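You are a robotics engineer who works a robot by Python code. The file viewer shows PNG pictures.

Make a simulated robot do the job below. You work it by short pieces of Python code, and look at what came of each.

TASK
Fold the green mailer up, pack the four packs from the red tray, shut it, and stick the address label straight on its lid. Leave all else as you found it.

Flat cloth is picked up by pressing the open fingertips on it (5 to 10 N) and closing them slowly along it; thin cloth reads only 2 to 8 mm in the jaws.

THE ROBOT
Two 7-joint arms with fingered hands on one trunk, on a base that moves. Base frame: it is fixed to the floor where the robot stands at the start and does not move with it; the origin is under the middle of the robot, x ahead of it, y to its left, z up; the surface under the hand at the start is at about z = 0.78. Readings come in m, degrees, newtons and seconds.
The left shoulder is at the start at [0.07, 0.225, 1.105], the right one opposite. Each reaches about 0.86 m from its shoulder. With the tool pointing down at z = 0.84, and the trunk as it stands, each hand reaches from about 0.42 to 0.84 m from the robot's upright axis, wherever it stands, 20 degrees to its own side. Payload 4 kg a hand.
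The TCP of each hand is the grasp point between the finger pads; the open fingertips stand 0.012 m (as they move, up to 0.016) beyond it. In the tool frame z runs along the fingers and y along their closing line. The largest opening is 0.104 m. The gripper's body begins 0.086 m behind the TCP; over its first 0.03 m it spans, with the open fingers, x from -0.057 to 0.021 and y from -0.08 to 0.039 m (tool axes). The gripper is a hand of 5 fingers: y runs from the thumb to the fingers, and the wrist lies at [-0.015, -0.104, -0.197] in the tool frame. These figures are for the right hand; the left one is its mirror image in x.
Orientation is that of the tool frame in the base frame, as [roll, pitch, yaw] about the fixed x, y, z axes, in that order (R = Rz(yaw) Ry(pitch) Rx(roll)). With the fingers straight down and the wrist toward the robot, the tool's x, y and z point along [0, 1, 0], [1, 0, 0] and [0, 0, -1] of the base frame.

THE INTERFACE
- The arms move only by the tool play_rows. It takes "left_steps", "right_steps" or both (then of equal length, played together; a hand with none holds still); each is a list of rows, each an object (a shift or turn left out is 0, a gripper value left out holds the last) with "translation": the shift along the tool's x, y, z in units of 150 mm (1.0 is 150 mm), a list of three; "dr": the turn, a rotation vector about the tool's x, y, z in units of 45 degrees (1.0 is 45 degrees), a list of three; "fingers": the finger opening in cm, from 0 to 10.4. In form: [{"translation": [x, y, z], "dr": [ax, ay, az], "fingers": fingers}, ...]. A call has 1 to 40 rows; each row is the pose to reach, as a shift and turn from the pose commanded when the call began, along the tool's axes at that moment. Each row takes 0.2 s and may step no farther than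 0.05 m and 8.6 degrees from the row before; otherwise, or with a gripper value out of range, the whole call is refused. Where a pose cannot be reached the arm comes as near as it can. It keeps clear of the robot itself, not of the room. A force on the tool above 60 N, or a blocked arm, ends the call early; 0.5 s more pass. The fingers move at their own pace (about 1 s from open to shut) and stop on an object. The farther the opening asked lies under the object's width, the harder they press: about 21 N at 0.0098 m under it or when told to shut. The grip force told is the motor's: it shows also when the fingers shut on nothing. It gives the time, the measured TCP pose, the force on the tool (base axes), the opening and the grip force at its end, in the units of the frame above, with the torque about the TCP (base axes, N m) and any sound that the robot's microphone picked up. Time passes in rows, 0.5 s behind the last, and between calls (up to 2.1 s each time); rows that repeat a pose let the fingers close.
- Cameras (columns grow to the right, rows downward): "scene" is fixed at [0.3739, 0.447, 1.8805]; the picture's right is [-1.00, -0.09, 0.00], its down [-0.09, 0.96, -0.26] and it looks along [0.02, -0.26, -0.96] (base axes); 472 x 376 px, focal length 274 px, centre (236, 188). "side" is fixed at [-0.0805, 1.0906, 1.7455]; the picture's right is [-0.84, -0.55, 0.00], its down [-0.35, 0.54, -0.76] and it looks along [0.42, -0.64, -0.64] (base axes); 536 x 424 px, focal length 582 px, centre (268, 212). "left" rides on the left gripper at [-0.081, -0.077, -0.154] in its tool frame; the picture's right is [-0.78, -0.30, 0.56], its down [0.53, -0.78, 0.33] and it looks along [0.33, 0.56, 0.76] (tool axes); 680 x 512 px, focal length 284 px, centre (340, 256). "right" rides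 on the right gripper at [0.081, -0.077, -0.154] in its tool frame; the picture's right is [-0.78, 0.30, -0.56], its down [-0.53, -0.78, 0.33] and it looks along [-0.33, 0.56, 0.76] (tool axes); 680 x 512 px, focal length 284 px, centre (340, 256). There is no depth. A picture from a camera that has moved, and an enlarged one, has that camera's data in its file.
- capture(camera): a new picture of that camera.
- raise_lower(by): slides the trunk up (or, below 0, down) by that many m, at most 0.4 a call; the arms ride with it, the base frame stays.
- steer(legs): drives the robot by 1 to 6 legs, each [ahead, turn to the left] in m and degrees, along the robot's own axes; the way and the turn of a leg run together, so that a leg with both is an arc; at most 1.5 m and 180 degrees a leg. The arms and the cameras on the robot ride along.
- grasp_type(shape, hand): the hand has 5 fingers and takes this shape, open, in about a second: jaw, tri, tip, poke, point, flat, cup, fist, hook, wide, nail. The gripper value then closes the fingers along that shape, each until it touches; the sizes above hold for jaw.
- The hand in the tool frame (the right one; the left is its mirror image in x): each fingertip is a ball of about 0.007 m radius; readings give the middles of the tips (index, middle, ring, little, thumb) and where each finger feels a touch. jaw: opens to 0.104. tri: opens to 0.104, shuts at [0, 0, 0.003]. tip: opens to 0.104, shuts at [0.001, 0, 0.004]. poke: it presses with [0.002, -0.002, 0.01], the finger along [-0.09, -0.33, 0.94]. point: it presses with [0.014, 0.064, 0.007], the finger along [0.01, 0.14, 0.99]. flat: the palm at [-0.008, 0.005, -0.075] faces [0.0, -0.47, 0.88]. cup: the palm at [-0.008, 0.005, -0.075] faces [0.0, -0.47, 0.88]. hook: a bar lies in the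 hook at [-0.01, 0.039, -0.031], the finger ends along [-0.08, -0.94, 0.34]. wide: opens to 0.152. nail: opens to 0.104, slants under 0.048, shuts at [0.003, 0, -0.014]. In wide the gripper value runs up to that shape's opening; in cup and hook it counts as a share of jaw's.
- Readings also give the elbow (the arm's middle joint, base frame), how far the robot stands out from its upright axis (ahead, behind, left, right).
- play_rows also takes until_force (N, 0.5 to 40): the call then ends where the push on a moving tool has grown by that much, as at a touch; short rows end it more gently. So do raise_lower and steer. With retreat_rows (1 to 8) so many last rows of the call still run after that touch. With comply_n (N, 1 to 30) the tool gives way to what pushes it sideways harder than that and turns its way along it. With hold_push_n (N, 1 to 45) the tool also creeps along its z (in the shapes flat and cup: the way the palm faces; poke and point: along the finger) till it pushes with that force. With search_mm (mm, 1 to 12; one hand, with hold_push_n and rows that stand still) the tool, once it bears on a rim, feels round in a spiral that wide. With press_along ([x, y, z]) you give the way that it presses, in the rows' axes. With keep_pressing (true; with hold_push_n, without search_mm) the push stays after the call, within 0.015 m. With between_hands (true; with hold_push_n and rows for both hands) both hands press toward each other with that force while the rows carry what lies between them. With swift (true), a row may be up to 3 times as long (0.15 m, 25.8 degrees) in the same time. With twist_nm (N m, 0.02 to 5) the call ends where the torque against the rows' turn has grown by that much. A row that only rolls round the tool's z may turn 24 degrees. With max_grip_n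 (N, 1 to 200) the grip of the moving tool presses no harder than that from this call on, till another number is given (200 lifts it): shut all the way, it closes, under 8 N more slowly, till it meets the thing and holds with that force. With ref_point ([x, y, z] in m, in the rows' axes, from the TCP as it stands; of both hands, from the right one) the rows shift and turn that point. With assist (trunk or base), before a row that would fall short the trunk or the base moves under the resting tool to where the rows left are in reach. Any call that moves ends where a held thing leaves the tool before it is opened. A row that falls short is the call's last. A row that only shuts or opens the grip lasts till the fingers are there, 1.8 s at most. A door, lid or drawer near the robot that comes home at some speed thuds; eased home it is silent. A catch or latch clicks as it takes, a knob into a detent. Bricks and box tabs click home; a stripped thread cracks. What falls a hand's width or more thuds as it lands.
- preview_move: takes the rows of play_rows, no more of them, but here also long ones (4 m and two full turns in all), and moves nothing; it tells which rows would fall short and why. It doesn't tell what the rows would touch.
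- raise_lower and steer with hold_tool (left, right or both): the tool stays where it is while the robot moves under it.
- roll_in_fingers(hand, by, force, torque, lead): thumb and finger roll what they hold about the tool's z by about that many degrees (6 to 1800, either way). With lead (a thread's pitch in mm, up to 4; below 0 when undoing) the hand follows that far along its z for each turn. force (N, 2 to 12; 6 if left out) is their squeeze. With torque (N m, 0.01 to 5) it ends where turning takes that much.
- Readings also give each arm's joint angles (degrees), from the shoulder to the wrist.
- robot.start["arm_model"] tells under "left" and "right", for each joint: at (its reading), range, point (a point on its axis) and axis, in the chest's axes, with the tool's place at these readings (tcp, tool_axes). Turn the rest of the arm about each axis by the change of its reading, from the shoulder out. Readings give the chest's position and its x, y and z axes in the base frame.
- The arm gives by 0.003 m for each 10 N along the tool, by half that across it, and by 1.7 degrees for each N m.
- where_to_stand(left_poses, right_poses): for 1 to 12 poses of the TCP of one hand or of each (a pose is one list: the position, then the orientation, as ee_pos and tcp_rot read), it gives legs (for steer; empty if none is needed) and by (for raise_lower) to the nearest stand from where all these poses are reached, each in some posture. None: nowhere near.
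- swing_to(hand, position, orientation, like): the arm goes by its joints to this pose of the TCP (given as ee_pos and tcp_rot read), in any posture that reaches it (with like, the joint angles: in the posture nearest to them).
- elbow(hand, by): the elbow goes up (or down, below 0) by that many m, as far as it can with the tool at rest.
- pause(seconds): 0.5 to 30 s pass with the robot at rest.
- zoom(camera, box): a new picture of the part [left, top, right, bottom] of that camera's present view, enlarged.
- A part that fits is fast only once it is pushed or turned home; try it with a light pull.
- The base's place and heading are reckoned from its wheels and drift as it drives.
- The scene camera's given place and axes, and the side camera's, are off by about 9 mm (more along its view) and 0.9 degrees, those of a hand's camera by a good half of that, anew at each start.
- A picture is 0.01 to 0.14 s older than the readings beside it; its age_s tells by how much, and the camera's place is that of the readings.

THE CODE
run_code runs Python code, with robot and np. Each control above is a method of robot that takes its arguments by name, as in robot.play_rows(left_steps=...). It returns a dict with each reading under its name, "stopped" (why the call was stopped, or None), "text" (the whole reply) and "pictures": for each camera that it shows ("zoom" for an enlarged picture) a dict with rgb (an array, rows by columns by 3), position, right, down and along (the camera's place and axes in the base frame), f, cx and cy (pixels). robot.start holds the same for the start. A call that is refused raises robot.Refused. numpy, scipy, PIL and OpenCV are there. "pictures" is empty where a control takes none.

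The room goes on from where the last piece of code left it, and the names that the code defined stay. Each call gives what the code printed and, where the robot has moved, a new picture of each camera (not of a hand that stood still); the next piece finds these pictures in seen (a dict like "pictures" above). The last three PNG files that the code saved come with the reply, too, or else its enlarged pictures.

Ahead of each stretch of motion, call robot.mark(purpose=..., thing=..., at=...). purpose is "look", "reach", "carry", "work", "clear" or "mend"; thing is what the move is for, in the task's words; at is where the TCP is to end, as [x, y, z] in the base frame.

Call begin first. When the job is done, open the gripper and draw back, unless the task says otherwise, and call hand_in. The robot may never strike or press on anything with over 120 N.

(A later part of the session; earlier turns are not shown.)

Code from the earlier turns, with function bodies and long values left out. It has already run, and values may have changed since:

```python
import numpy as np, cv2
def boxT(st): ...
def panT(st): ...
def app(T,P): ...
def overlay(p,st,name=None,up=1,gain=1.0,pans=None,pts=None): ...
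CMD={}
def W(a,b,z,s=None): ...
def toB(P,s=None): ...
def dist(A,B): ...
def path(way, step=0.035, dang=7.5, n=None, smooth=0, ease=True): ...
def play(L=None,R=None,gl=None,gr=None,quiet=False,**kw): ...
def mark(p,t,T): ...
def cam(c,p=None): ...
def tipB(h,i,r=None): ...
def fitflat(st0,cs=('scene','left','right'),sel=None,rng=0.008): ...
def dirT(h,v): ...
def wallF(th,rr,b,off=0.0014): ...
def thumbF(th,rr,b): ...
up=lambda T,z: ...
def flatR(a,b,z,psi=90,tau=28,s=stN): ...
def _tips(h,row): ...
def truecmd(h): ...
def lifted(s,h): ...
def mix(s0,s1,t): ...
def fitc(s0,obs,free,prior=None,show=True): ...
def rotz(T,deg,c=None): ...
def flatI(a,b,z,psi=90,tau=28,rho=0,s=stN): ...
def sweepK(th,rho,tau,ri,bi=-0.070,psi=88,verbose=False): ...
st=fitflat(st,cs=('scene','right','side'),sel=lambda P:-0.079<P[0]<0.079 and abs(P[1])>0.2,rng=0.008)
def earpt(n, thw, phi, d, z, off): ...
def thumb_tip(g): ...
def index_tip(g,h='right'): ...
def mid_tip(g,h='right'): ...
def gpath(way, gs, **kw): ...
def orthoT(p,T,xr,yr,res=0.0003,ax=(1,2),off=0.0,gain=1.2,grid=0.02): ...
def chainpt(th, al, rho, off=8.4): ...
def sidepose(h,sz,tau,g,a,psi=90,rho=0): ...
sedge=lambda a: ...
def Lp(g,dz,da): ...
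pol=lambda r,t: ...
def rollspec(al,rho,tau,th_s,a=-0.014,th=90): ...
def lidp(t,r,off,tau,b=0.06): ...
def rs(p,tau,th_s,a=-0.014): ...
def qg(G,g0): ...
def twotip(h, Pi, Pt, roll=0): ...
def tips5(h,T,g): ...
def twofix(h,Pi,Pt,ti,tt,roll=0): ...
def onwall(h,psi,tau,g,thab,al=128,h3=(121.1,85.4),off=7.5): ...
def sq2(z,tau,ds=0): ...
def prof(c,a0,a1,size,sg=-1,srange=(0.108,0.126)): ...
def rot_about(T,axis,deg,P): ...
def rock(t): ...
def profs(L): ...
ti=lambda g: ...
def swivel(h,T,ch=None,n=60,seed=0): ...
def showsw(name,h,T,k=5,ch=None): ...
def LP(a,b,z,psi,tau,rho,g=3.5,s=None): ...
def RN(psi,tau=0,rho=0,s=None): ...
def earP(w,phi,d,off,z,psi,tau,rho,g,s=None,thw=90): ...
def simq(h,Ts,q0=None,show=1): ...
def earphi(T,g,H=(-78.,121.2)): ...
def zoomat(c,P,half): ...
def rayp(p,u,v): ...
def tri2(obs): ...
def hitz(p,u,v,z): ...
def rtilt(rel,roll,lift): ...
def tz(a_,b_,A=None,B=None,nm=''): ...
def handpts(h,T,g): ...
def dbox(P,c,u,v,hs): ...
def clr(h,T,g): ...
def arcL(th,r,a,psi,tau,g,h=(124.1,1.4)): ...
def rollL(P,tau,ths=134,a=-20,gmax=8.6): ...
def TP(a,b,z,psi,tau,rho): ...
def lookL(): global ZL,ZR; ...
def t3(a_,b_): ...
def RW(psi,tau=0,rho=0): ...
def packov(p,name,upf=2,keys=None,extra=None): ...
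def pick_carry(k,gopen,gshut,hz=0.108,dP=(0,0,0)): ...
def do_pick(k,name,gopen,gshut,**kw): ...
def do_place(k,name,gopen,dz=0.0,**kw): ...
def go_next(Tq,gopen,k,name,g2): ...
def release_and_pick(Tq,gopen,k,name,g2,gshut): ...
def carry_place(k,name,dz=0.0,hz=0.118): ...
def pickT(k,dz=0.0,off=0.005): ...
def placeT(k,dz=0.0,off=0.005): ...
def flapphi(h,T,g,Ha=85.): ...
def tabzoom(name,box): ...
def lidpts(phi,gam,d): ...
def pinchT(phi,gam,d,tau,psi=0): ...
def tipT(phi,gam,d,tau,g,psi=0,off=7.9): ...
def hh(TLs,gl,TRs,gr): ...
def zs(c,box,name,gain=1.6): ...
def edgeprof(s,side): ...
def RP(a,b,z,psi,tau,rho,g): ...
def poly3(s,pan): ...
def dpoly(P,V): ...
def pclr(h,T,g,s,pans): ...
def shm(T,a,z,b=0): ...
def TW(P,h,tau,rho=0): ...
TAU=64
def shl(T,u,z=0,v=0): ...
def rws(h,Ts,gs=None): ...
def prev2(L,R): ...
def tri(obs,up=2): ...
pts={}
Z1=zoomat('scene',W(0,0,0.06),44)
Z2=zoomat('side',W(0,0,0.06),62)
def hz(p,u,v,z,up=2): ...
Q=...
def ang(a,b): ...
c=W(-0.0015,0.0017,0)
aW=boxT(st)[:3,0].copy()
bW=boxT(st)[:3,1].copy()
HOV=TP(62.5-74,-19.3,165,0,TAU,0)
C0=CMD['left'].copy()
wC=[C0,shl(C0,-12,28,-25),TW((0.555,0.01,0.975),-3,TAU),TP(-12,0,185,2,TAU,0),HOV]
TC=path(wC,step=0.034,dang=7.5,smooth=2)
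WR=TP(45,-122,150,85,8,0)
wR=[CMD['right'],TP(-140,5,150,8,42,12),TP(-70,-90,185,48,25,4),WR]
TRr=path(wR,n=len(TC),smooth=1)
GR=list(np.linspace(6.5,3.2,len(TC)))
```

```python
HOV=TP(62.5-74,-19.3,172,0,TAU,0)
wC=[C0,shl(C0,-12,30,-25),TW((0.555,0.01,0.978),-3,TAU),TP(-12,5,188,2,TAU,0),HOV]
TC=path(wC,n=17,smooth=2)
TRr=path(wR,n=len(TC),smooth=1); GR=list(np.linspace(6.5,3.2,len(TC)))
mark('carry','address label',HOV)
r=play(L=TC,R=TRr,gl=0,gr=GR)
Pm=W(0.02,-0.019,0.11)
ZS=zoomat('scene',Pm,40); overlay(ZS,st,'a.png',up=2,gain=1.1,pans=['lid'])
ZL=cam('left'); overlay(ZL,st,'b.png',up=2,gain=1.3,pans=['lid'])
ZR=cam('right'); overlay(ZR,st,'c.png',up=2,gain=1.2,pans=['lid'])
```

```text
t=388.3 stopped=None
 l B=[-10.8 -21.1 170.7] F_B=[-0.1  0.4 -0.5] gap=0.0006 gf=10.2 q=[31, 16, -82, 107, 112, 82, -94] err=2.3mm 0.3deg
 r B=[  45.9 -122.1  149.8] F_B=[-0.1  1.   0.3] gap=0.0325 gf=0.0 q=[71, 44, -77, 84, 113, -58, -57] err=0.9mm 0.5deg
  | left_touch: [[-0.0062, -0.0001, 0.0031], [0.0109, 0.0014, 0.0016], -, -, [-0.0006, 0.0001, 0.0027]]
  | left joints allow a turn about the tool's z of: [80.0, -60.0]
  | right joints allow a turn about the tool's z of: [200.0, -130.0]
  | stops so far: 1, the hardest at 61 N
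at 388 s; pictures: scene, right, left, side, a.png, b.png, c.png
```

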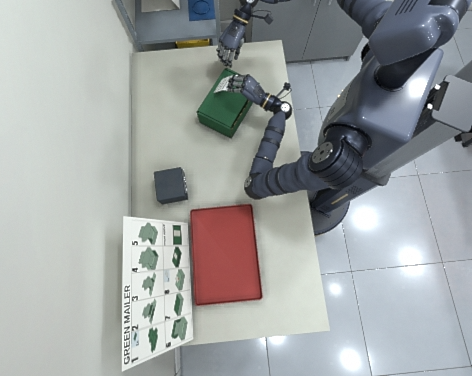

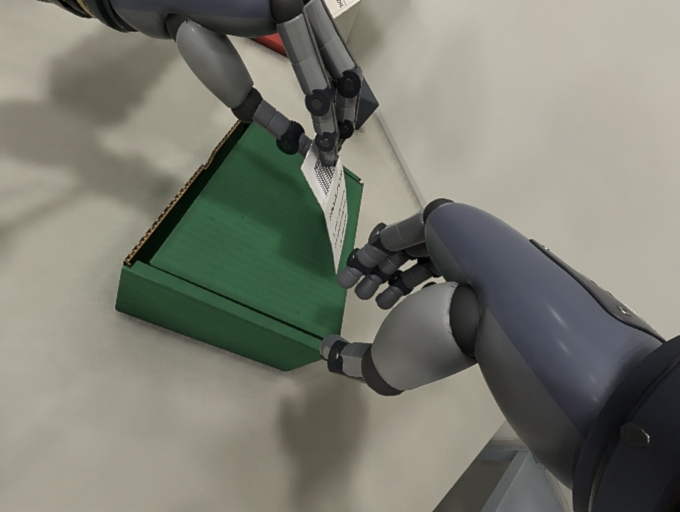

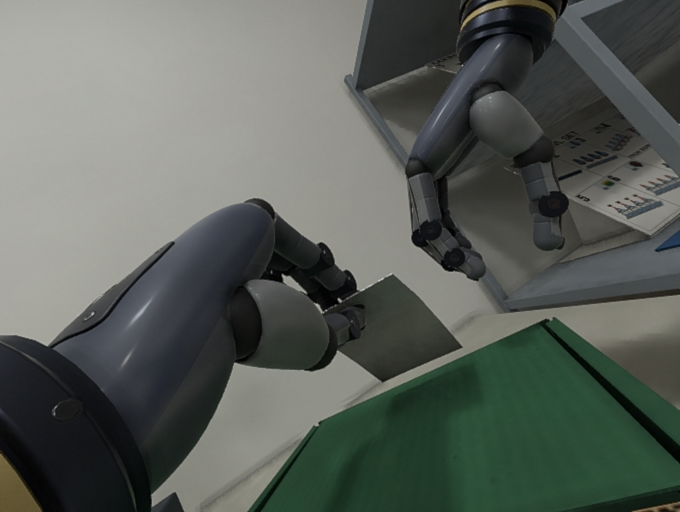

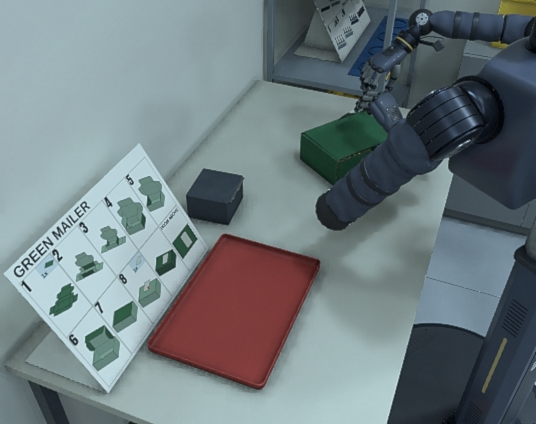

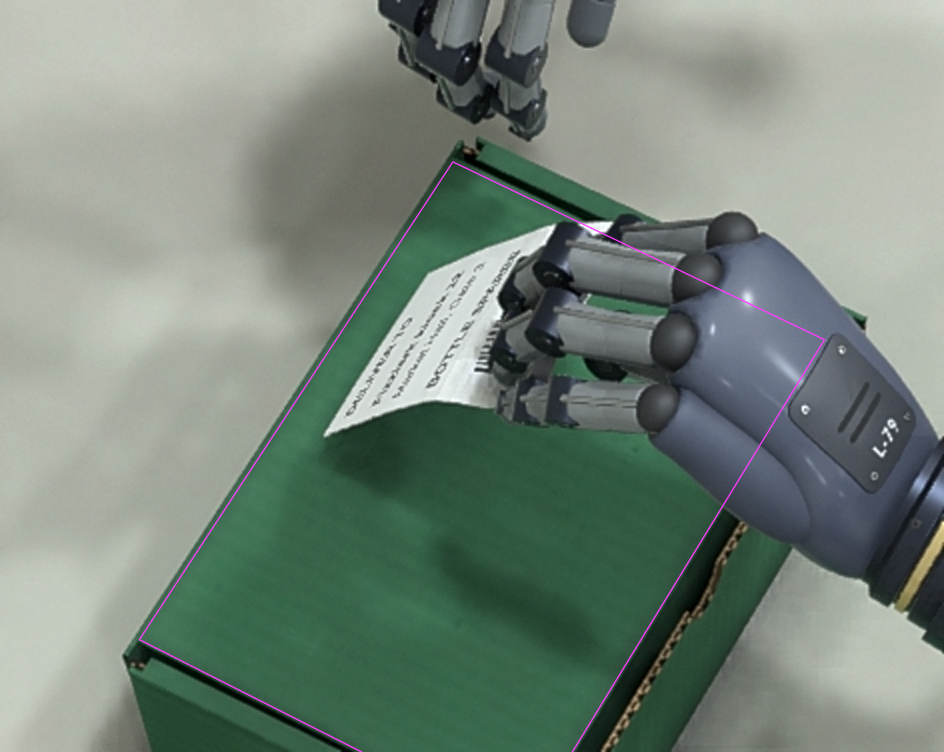

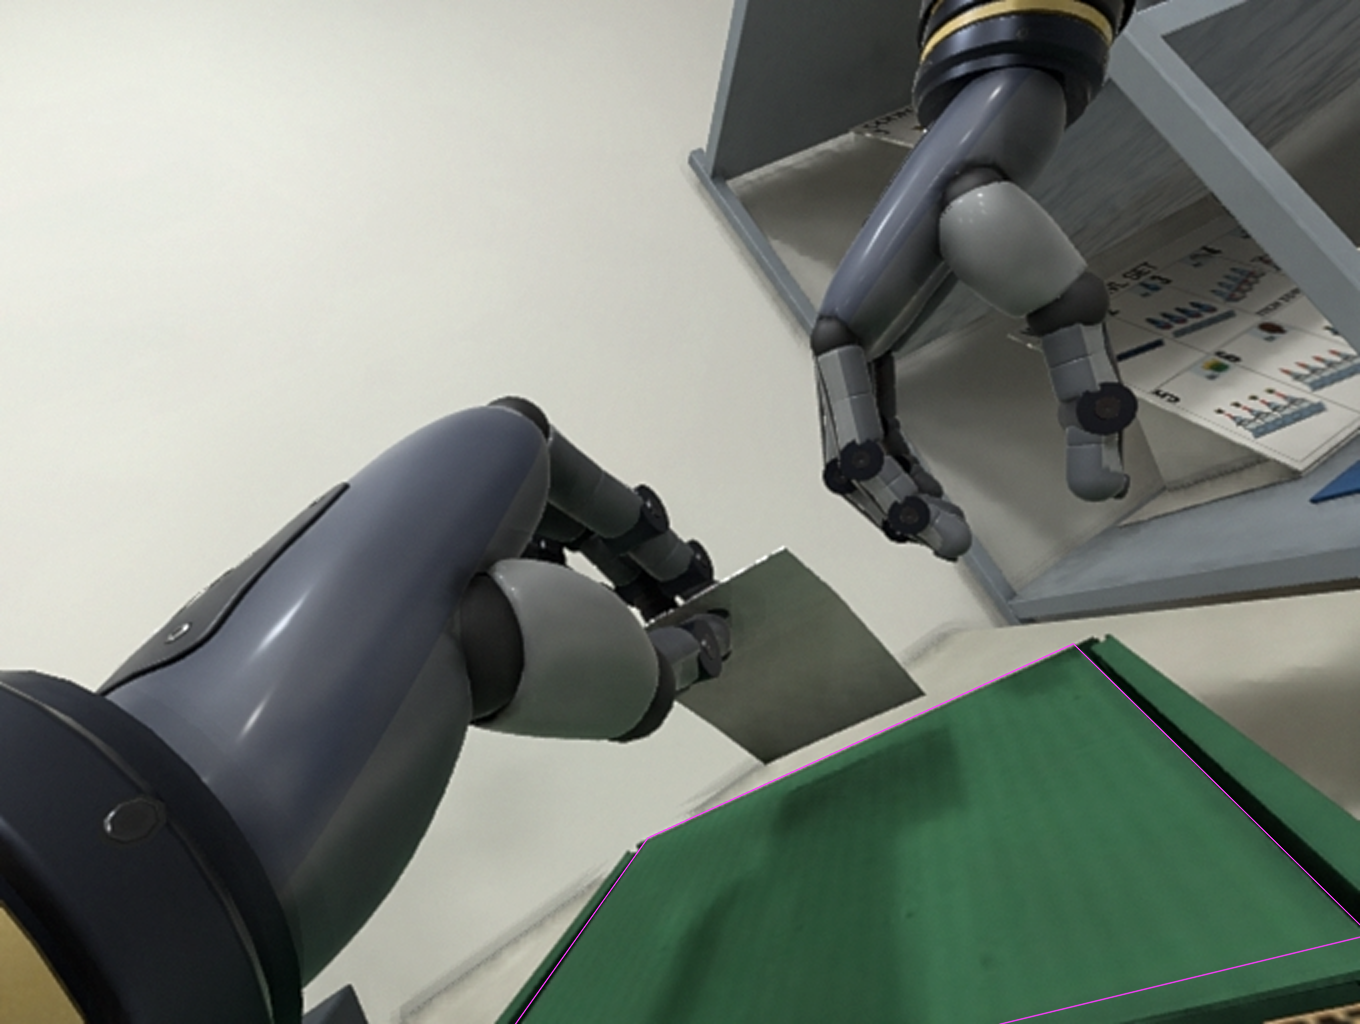

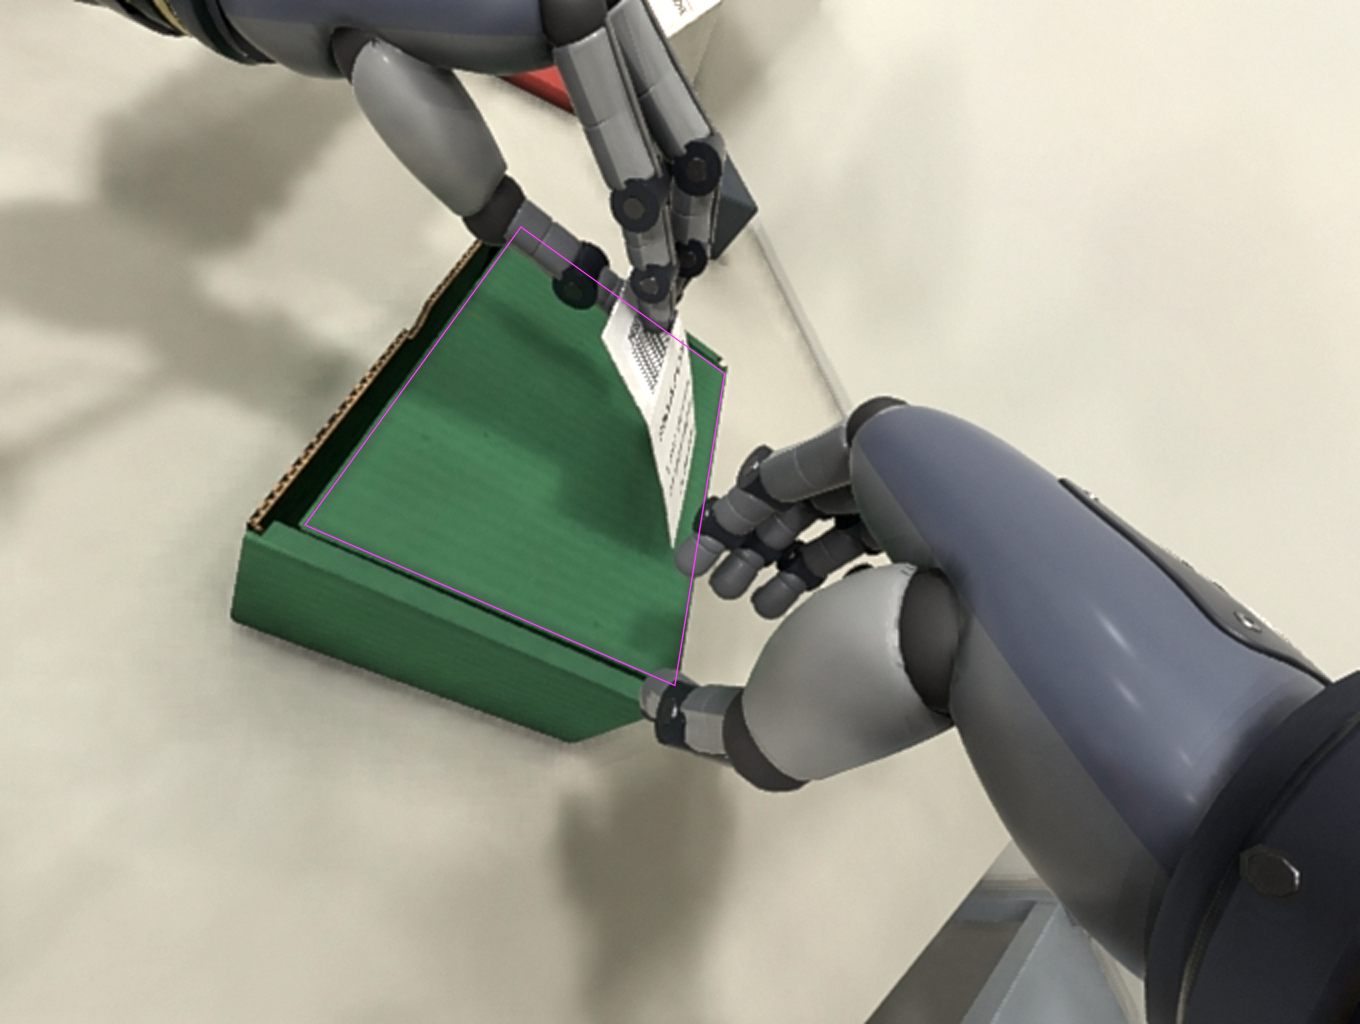

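```python
for n,o in dict(farL=[(ZS,324,436),(ZL,765,765)],farR=[(ZS,429,273),(ZL,925,694),(ZR,673,545)],farR2=[(ZS,429,273),(ZL,925,694)],nearR=[(ZL,784,547),(ZR,602,340)],kinkR=[(ZS,548,224),(ZL,841,598),(ZR,645,421)],
   KR=[(ZS,459,143),(ZL,1098,638)],KL=[(ZS,123,657),(ZL,629,853)]).items():
    X,e=tri(o); pts[n]=X; print(n,np.round(toB(X)*1000,1),e)
ZS3=zoomat('scene',W(0.065,-0.019,0.095),20); overlay(ZS3,st,'a.png',up=2,gain=1.1,pans=['base'])
ZL3=zoomat('left',W(0.045,-0.019,0.115),100); overlay(ZL3,st,'b.png',up=2,gain=1.4,pans=['base'])
```

```text
farL [60.6 19.5 99.8] [0.8, 0.8]
farR [ 61.  -56.3  98.9] [1.3, 1.3, 0.7]
farR2 [ 61.6 -56.8  98.2] [1.2, 1.2]
nearR [-22.2 -58.8 174.2] [0.4, 0.4]
kinkR [ 10.  -57.9 153.3] [3.0, 2.5, 2.8]
KR [  86.7 -121.4   81.9] [0.6, 0.6]
KL [ 82.7 123.2  84.1] [3.2, 3.2]
at 388 s; pictures: a.png, b.png
```

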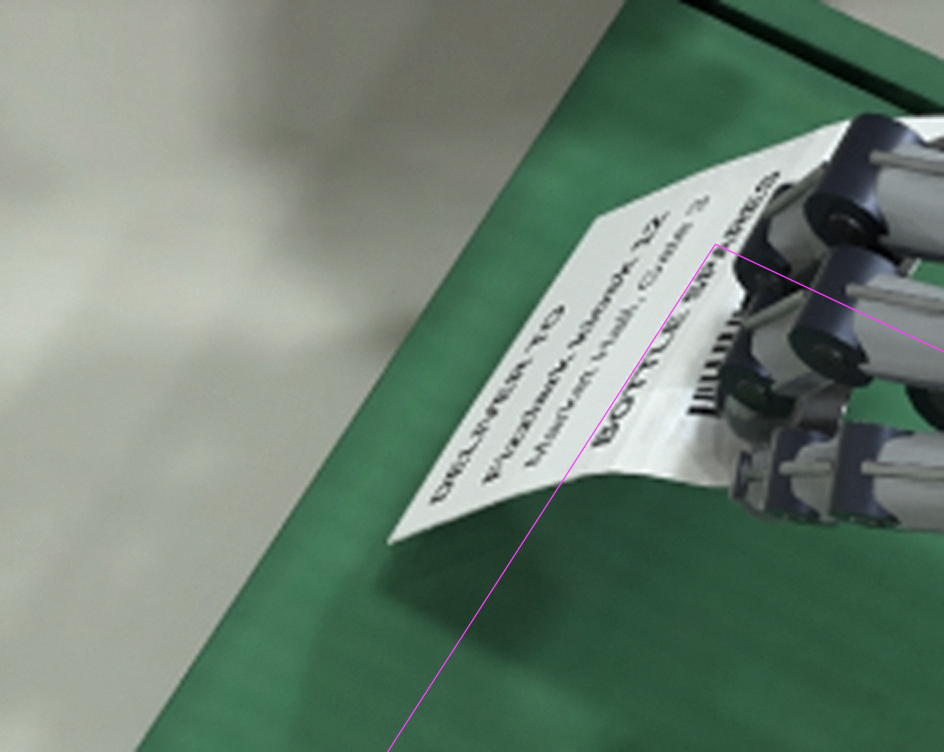

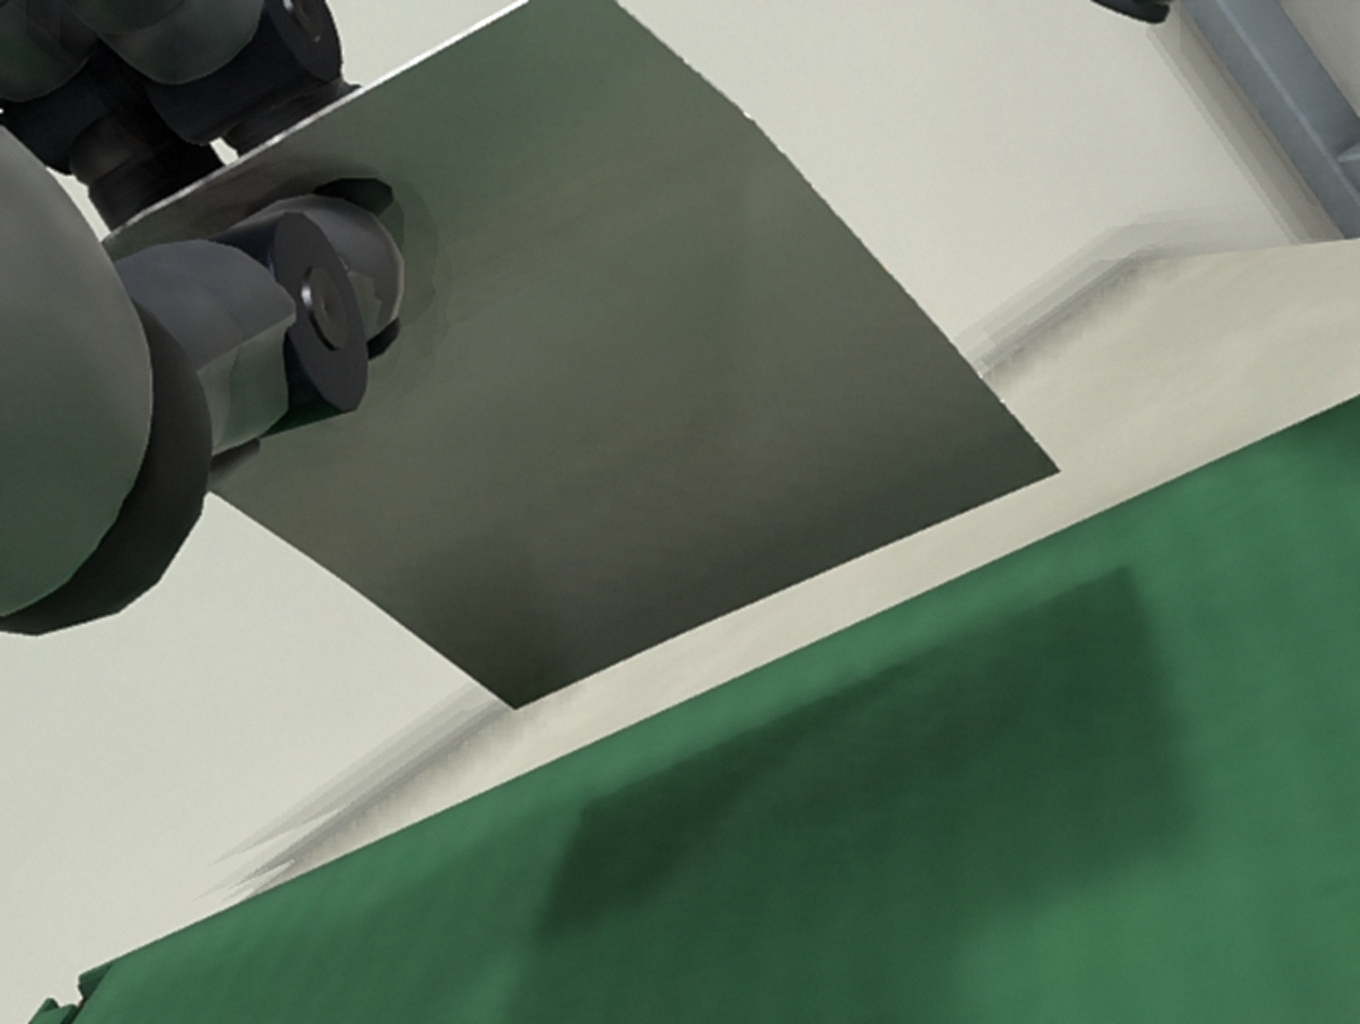

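```python
def arcL(th,rad): return TP(62-rad*np.cos(np.radians(th))-0.7,-19.3,85.5+rad*np.sin(np.radians(th))+1.0,-0.5,TAU,0)
wl=[CMD['left'],arcL(44.8,101.5)]+[arcL(t,r_) for t,r_ in ((38,101.5),(31,101.3),(24,101),(18,100.7),(14.5,100.5))]
TL=path(wl,n=11,smooth=0)
PH=TP(50,-19.3,108,85,3,0)
TRr=path([CMD['right'],TP(52,-75,146,85,6,0),TP(52,-25,130,85,4,0),PH],n=8,smooth=1); TRr=[CMD['right']]*3+TRr
print(prev2(TL,TRr)[:50])
for A,B in zip(TL,TRr):
    print(np.round(toB(A[:3,3])*1000),np.round(toB(B[:3,3])*1000),int(1000*min(np.linalg.norm(P-Q_)-r-s for P,r in handpts('left',A,0.3) for Q_,s in handpts('right',B,3.2))))
mark('carry','address label (lay it on the lid)',TL[-1])
r=play(L=TL,R=TRr,gl=0,gr=3.2)
Pm=W(0.01,-0.019,0.09)
ZS=zoomat('scene',Pm,30); overlay(ZS,st,'a.png',up=2,gain=1.1,pans=['lid'])
ZL=zoomat('left',Pm,170); overlay(ZL,st,'b.png',up=2,gain=1.4,pans=['lid'])
ZR=cam('right'); overlay(ZR,st,'c.png',up=2,gain=1.2,pans=['lid'])
```

```text
every row is in reach
left fingertips at the last 
[-11. -19. 168.] [  45. -122.  150.] 119
[-11. -19. 162.] [  45. -122.  150.] 119
[-13. -19. 156.] [  45. -122.  150.] 122
[-17. -19. 151.] [  46. -113.  149.] 119
[-21. -19. 145.] [ 49. -96. 148.] 108
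[-25. -19. 140.] [ 51. -79. 145.] 99
[-28. -19. 134.] [ 52. -63. 142.] 91
[-31. -19. 128.] [ 52. -46. 137.] 84
[-33. -19. 122.] [ 52. -31. 130.] 79
[-35. -19. 115.] [ 51. -22. 117.] 76
[-36. -19. 112.] [ 50. -19. 108.] 75
t=391.1 stopped=None
 l B=[-36.  -19.6 113.9] F_B=[0.6 0.1 0.6] gap=0.0003 gf=10.0 q=[27, 16, -86, 101, 106, 83, -85] err=2.3mm 0.2deg
 r B=[ 50.9 -18.8 107.6] F_B=[ 0.6 -0.1  1. ] gap=0.0325 gf=0.0 q=[72, 29, -84, 78, 103, -53, -46] err=1.1mm 0.3deg
  | left_touch: [[-0.0055, 0.0004, 0.0032], [0.0108, 0.001, 0.0016], -, -, [-0.0006, 0.0003, 0.0024]]
  | left joints allow a turn about the tool's z of: [90.0, -70.0]
  | right joints allow a turn about the tool's z of: [210.0, -90.0]
  | stops so far: 1, the hardest at 61 N
at 391 s; pictures: scene, right, left, side, a.png, b.png, c.png
```

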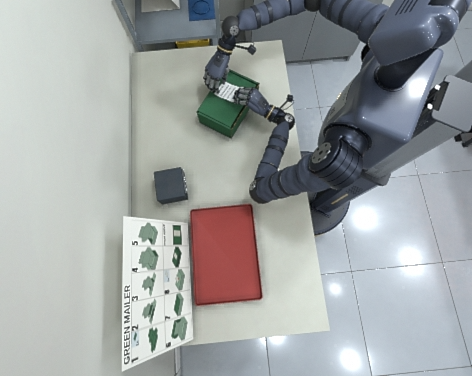

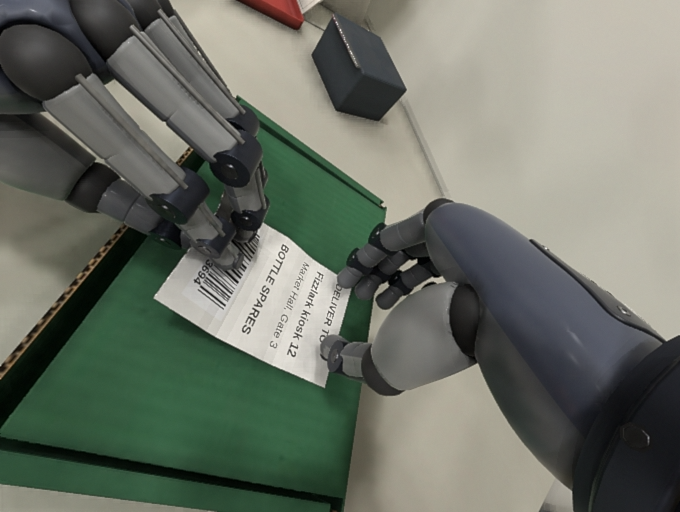

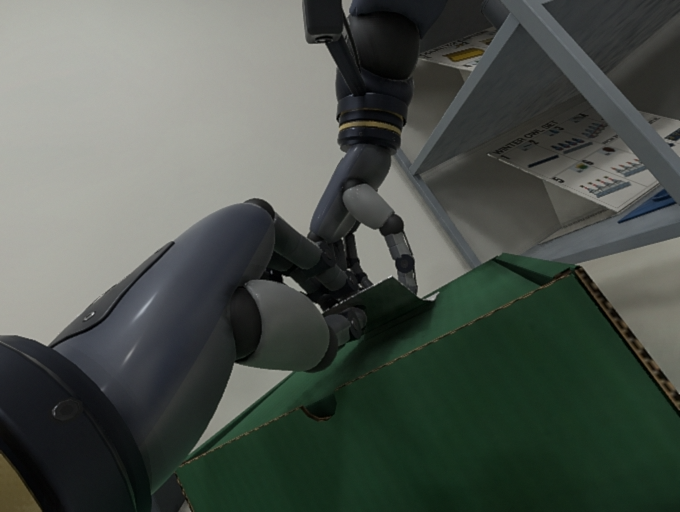

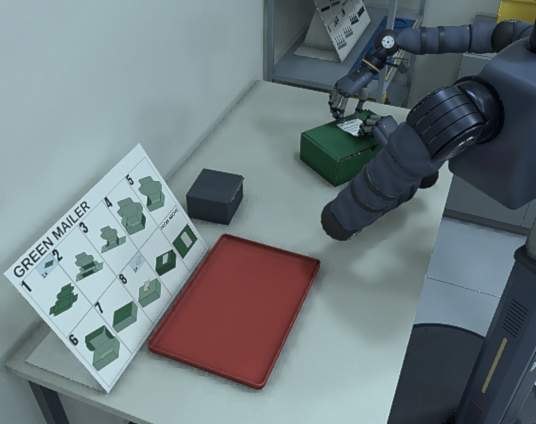

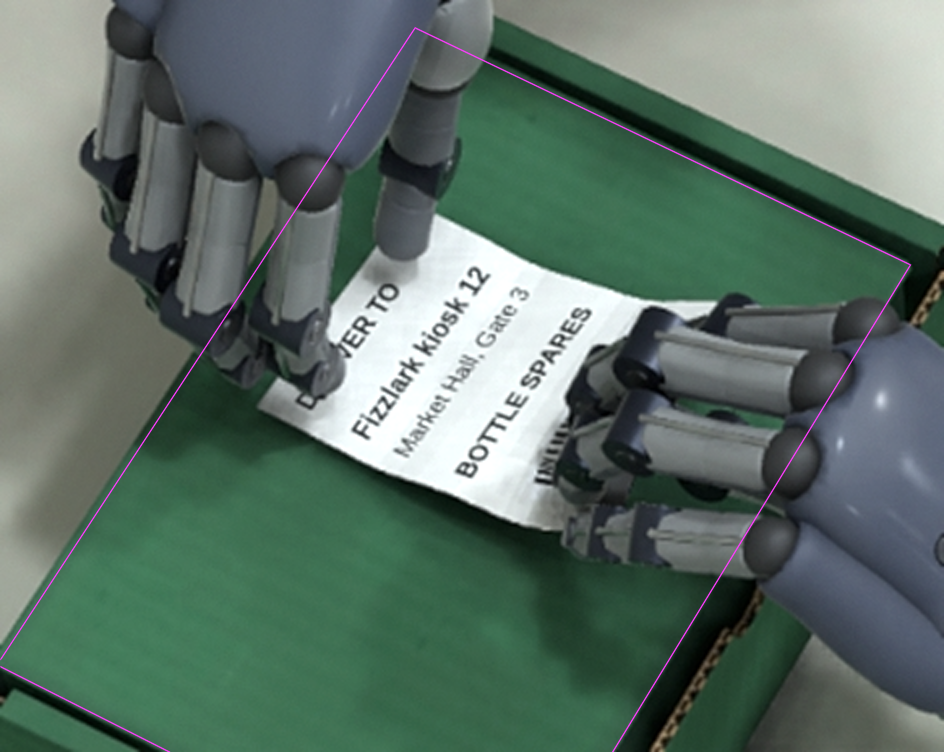

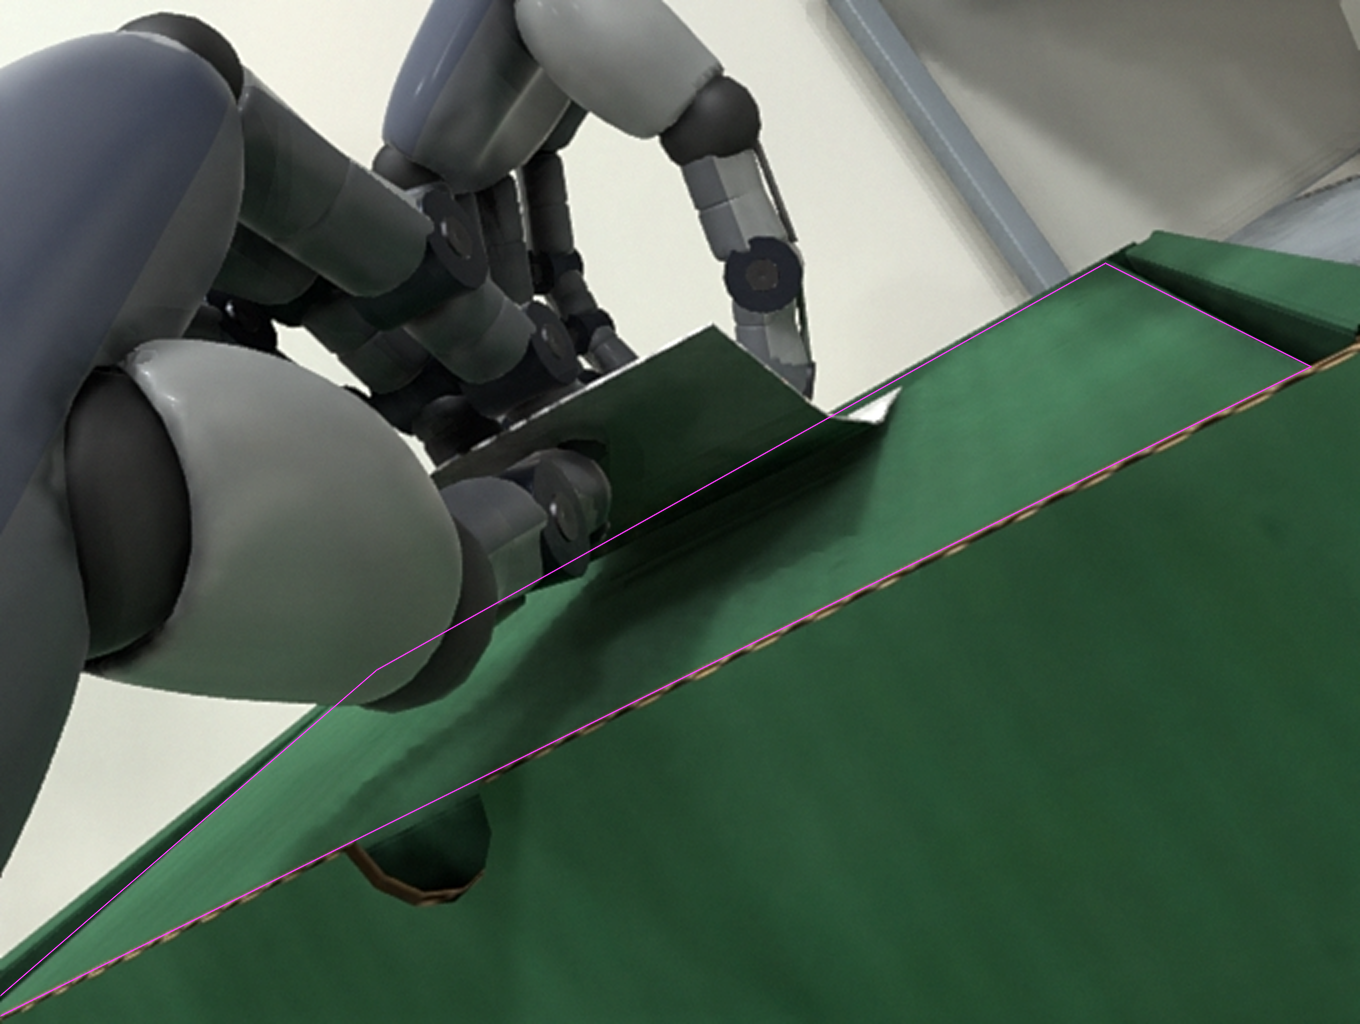

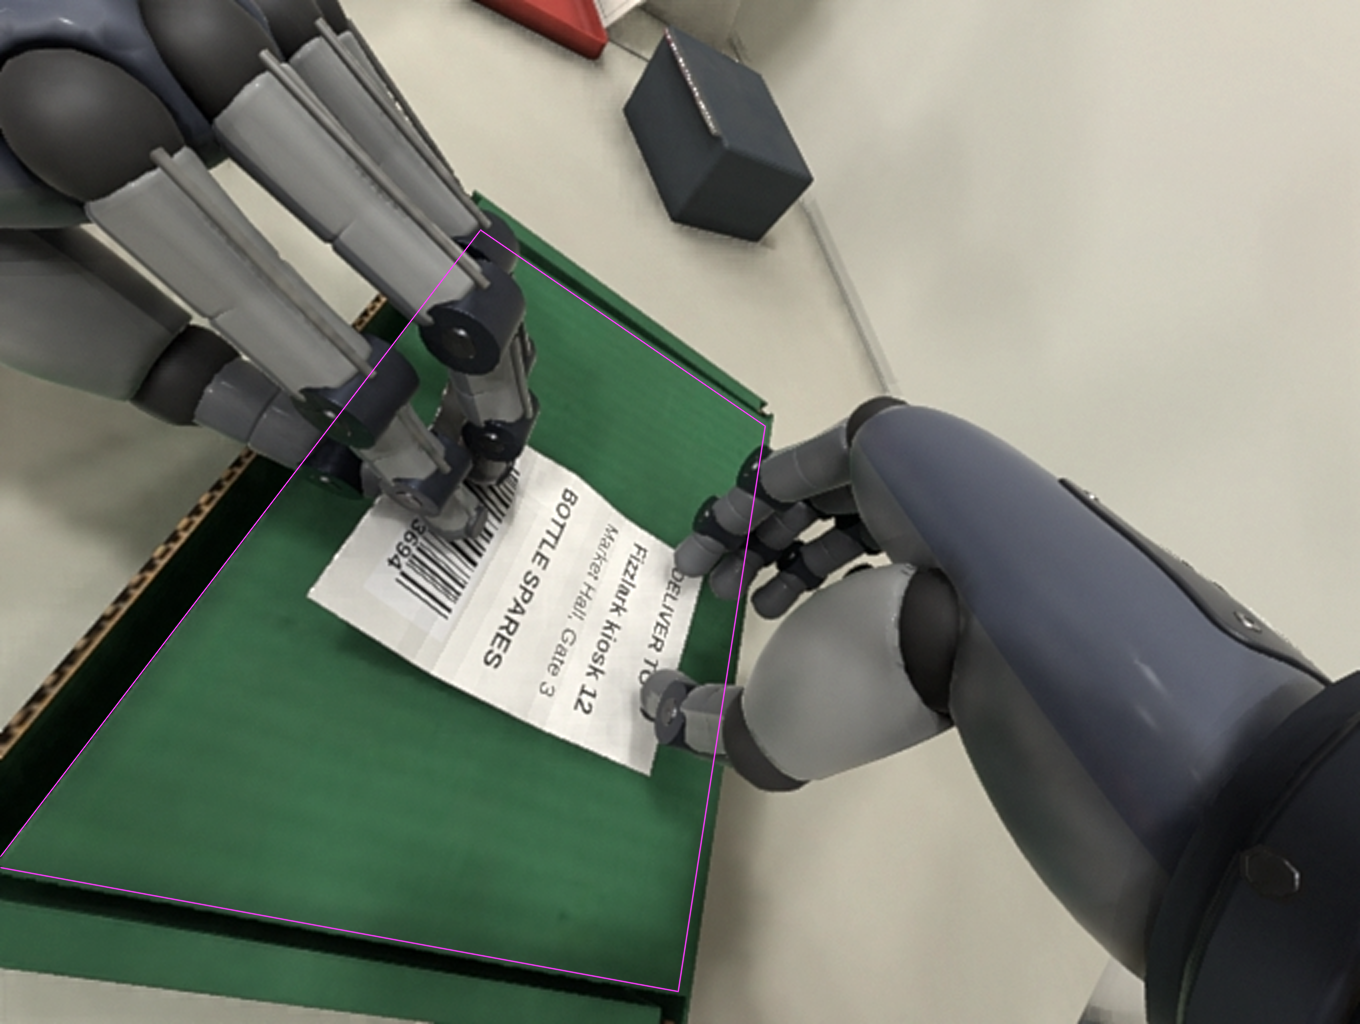

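```python
for n,(p,u,v) in dict(farL=(ZS,257,407),farR=(ZS,437,213),farRr=(ZR,650,775),farRl=(ZL,902,388),far_mid=(ZR,704,585),sideR=(ZS,530,262),sideRr=(ZR,548,728),sideL=(ZS,352,461)).items():
    pts[n]=hz(p,u,v,0.8655); print(n,np.round(toB(pts[n])*1000,1))
for n,o in dict(farR=[(ZS,437,213),(ZR,650,775),(ZL,902,388)],nearR=[(ZL,714,325),(ZR,307,596)]).items():
    X,e=tri(o); print(n,np.round(toB(X)*1000,1),e)
d=toB(pts['farL'])-toB(pts['farR']); print(np.linalg.norm(d),np.degrees(np.arctan2(d[1],d[0]))-90)
ZR2=zoomat('right',W(0.015,-0.03,0.09),130); overlay(ZR2,st,'c.png',up=2,gain=1.0,pans=['lid'])
ZD=zoomat('side',W(0.015,-0.02,0.09),30); overlay(ZD,st,'a.png',up=2,gain=1.1,pans=['lid'])
ZL2=zoomat('left',W(0.02,-0.04,0.09),60); overlay(ZL2,st,'b.png',up=2,gain=2.0,pans=['lid'])
```

```text
farL [61.9 12.7 85.5]
farR [ 49.  -62.8  85.5]
farRr [ 59.2 -61.3  85.5]
farRl [ 52.5 -62.5  85.5]
far_mid [65.3 10.4 85.5]
sideR [ 19.3 -61.4  85.5]
sideRr [ 21.8 -58.6  85.5]
sideL [31.3 14.9 85.5]
farR [ 53.  -62.5  86.7] [4.2, 4.8, 1.2]
nearR [-49.1 -57.5 116.7] [0.3, 0.3]
0.07663578036803269 -9.683881828793247
at 391 s; pictures: c.png, a.png, b.png
```

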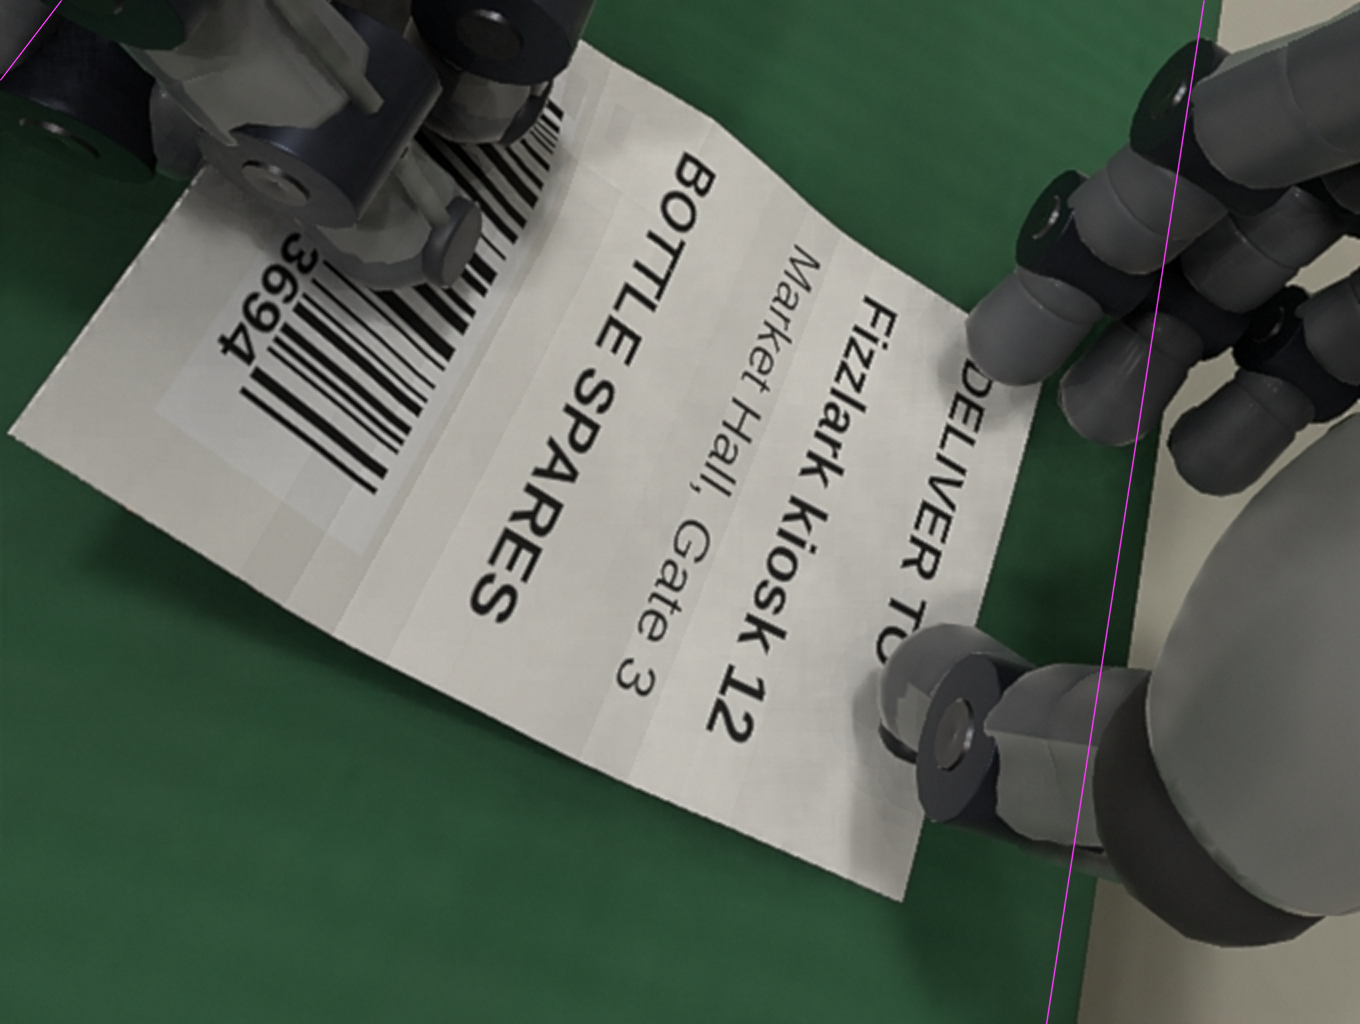

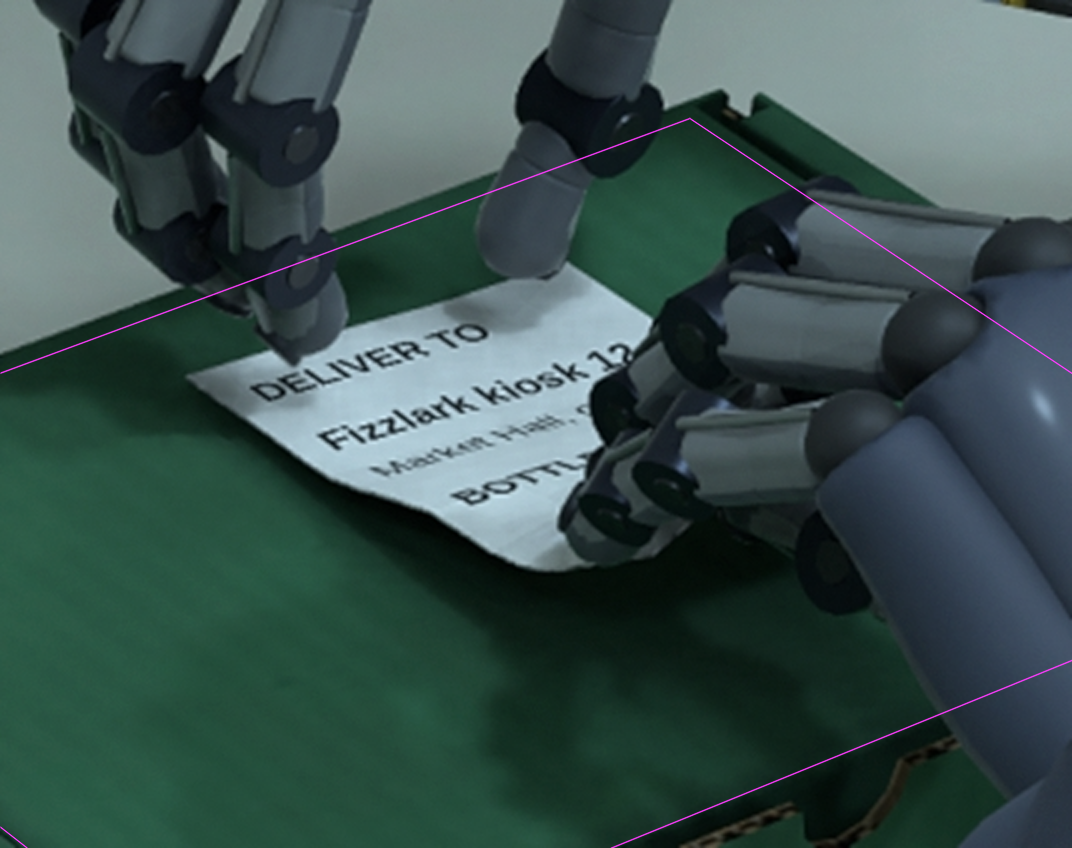

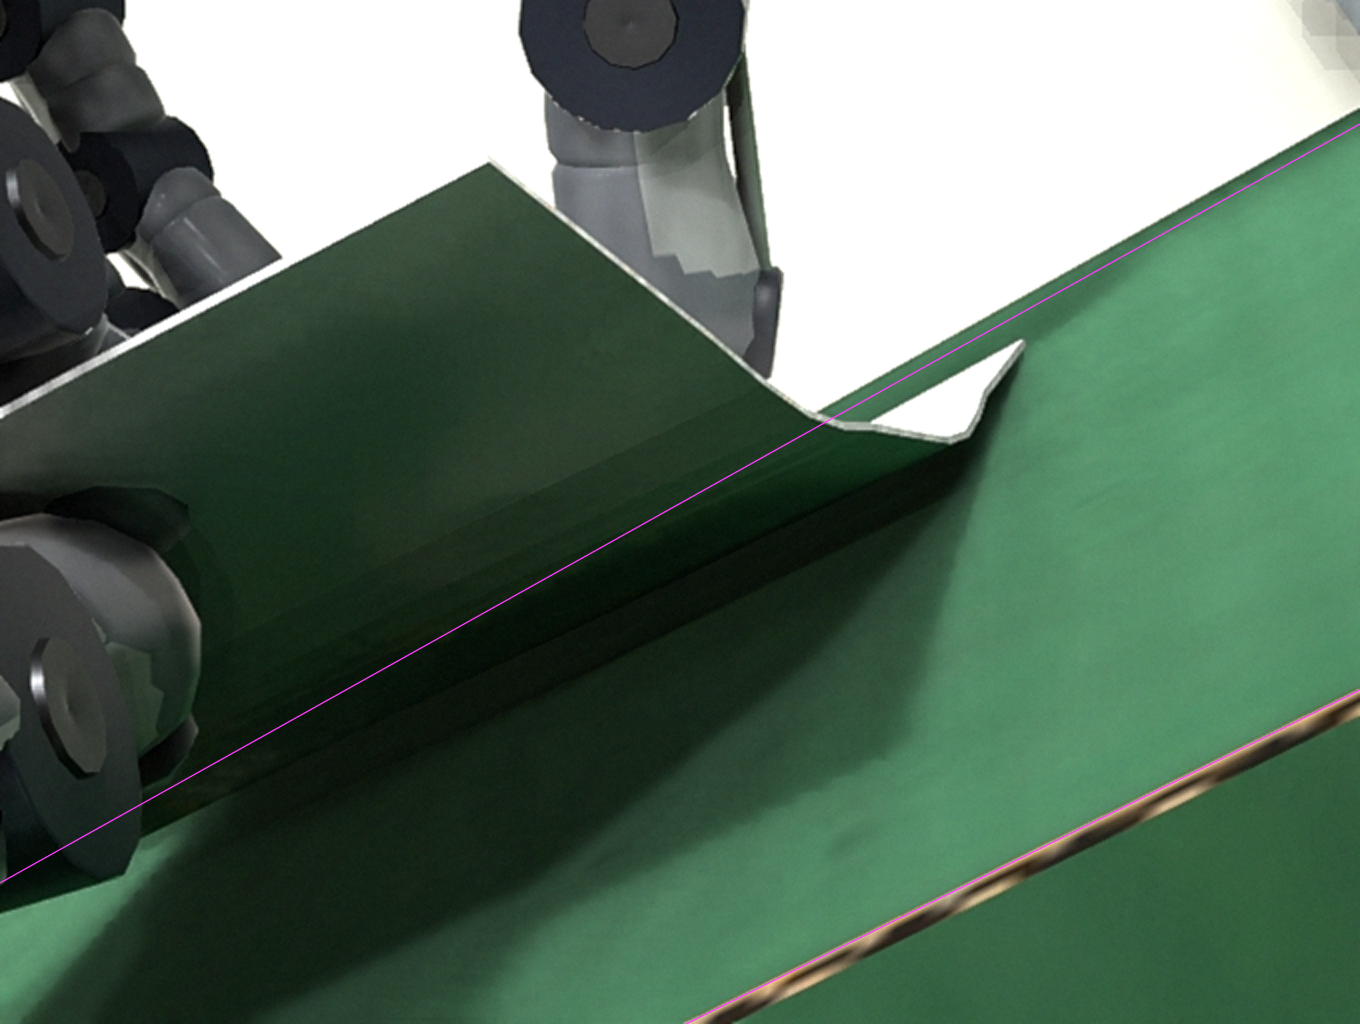

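```python
def B(p,u,v,z=0.8655): return toB(hz(p,u,v,z))*1000
def dirb(a,b): d=a-b; return round(float(np.degrees(np.arctan2(d[1],d[0]))),1)
a1,a2=B(ZR2,903,902),B(ZR2,1039,390); print('far edge R cam',a1.round(1),a2.round(1),dirb(a2,a1)-90)
k1,k2=B(ZR2,1078,1024,.866),B(ZR2,1222,0,.866); print('lid back',k1.round(1),k2.round(1),dirb(k2,k1)-90)
s1,s2=B(ZR2,903,902),B(ZR2,640,787); print('right side edge',s2.round(1),dirb(s1,s2))
d1,d2=B(ZD,187,377),B(ZD,567,264); print('far edge side cam',d1.round(1),d2.round(1),dirb(d1,d2)-90, np.linalg.norm(d1-d2))
k1,k2=B(ZD,0,353,.866),B(ZD,722,90,.866); print('lid back',k1.round(1),k2.round(1),dirb(k1,k2)-90)
for n,o in dict(farL=[(ZS,257,407),(ZD,187,377)],farR=[(ZR2,903,902),(ZL2,1024,341),(ZD,567,264)],nearR=[(ZR2,8,432),(ZL2,491,160)],kinkL=[(ZR2,716,121),(ZD,430,513),(ZS,440,488)],lowL=[(ZR2,838,232),(ZD,335,482),(ZS,385,476)]).items():
    X,e=tri(o); pts[n]=X; print(n,np.round(toB(X)*1000,1),e)
def pln(p,u1,v1,u2,v2):
    o=np.array(p['position']); return np.cross(hz(p,u1,v1,0.5)-o,hz(p,u2,v2,0.5)-o)
d=np.cross(pln(ZR2,8,432,205,165),pln(ZL2,491,160,0,418)); d/=np.linalg.norm(d); d=boxT(st)[:3,:3].T@d; d*=np.sign(d[1]); print('near edge',d.round(3),np.degrees(np.arctan2(d[1],d[0]))-90,np.degrees(np.arcsin(d[2])))
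print(r['left_fingertips'],r['left_ft_torque'])
```

```text
far edge R cam [ 59.  -61.5  85.5] [63.6 12.2 85.5] -3.5999999999999943
lid back [ 87.3 -68.2  86. ] [ 86.8 110.5  86. ] 0.20000000000000284
right side edge [ 22.3 -59.3  85.5] -3.3
far edge side cam [64.9 10.5 85.5] [ 58.  -63.2  85.5] -5.400000000000006 73.99285438406599
lid back [86.6 31.5 86. ] [  85.8 -120.8   86. ] -0.29999999999999716
farL [60.2 14.8 89.3] [0.1, 0.1]
farR [ 58.  -62.   85.7] [0.9, 0.7, 0.9]
nearR [-49.1 -57.5 116.9] [0.3, 0.3]
kinkL [ 0.4 17.1 97.1] [0.8, 1.4, 1.9]
lowL [21.6 16.3 90. ] [1.7, 0.4, 2.0]
near edge [0.065 0.996 0.064] -3.741891853803665 3.684417127240723
[[-0.0066, 0.0042, 0.0046], [0.0103, 0.0059, 0.0031], [0.0274, 0.004, -0.0008], [0.042, 0.0019, -0.0118], [-0.0011, -0.0051, 0.0023]] [-0.01, 0.03, 0.0]
at 391 s; pictures: none, as the robot has not moved
```

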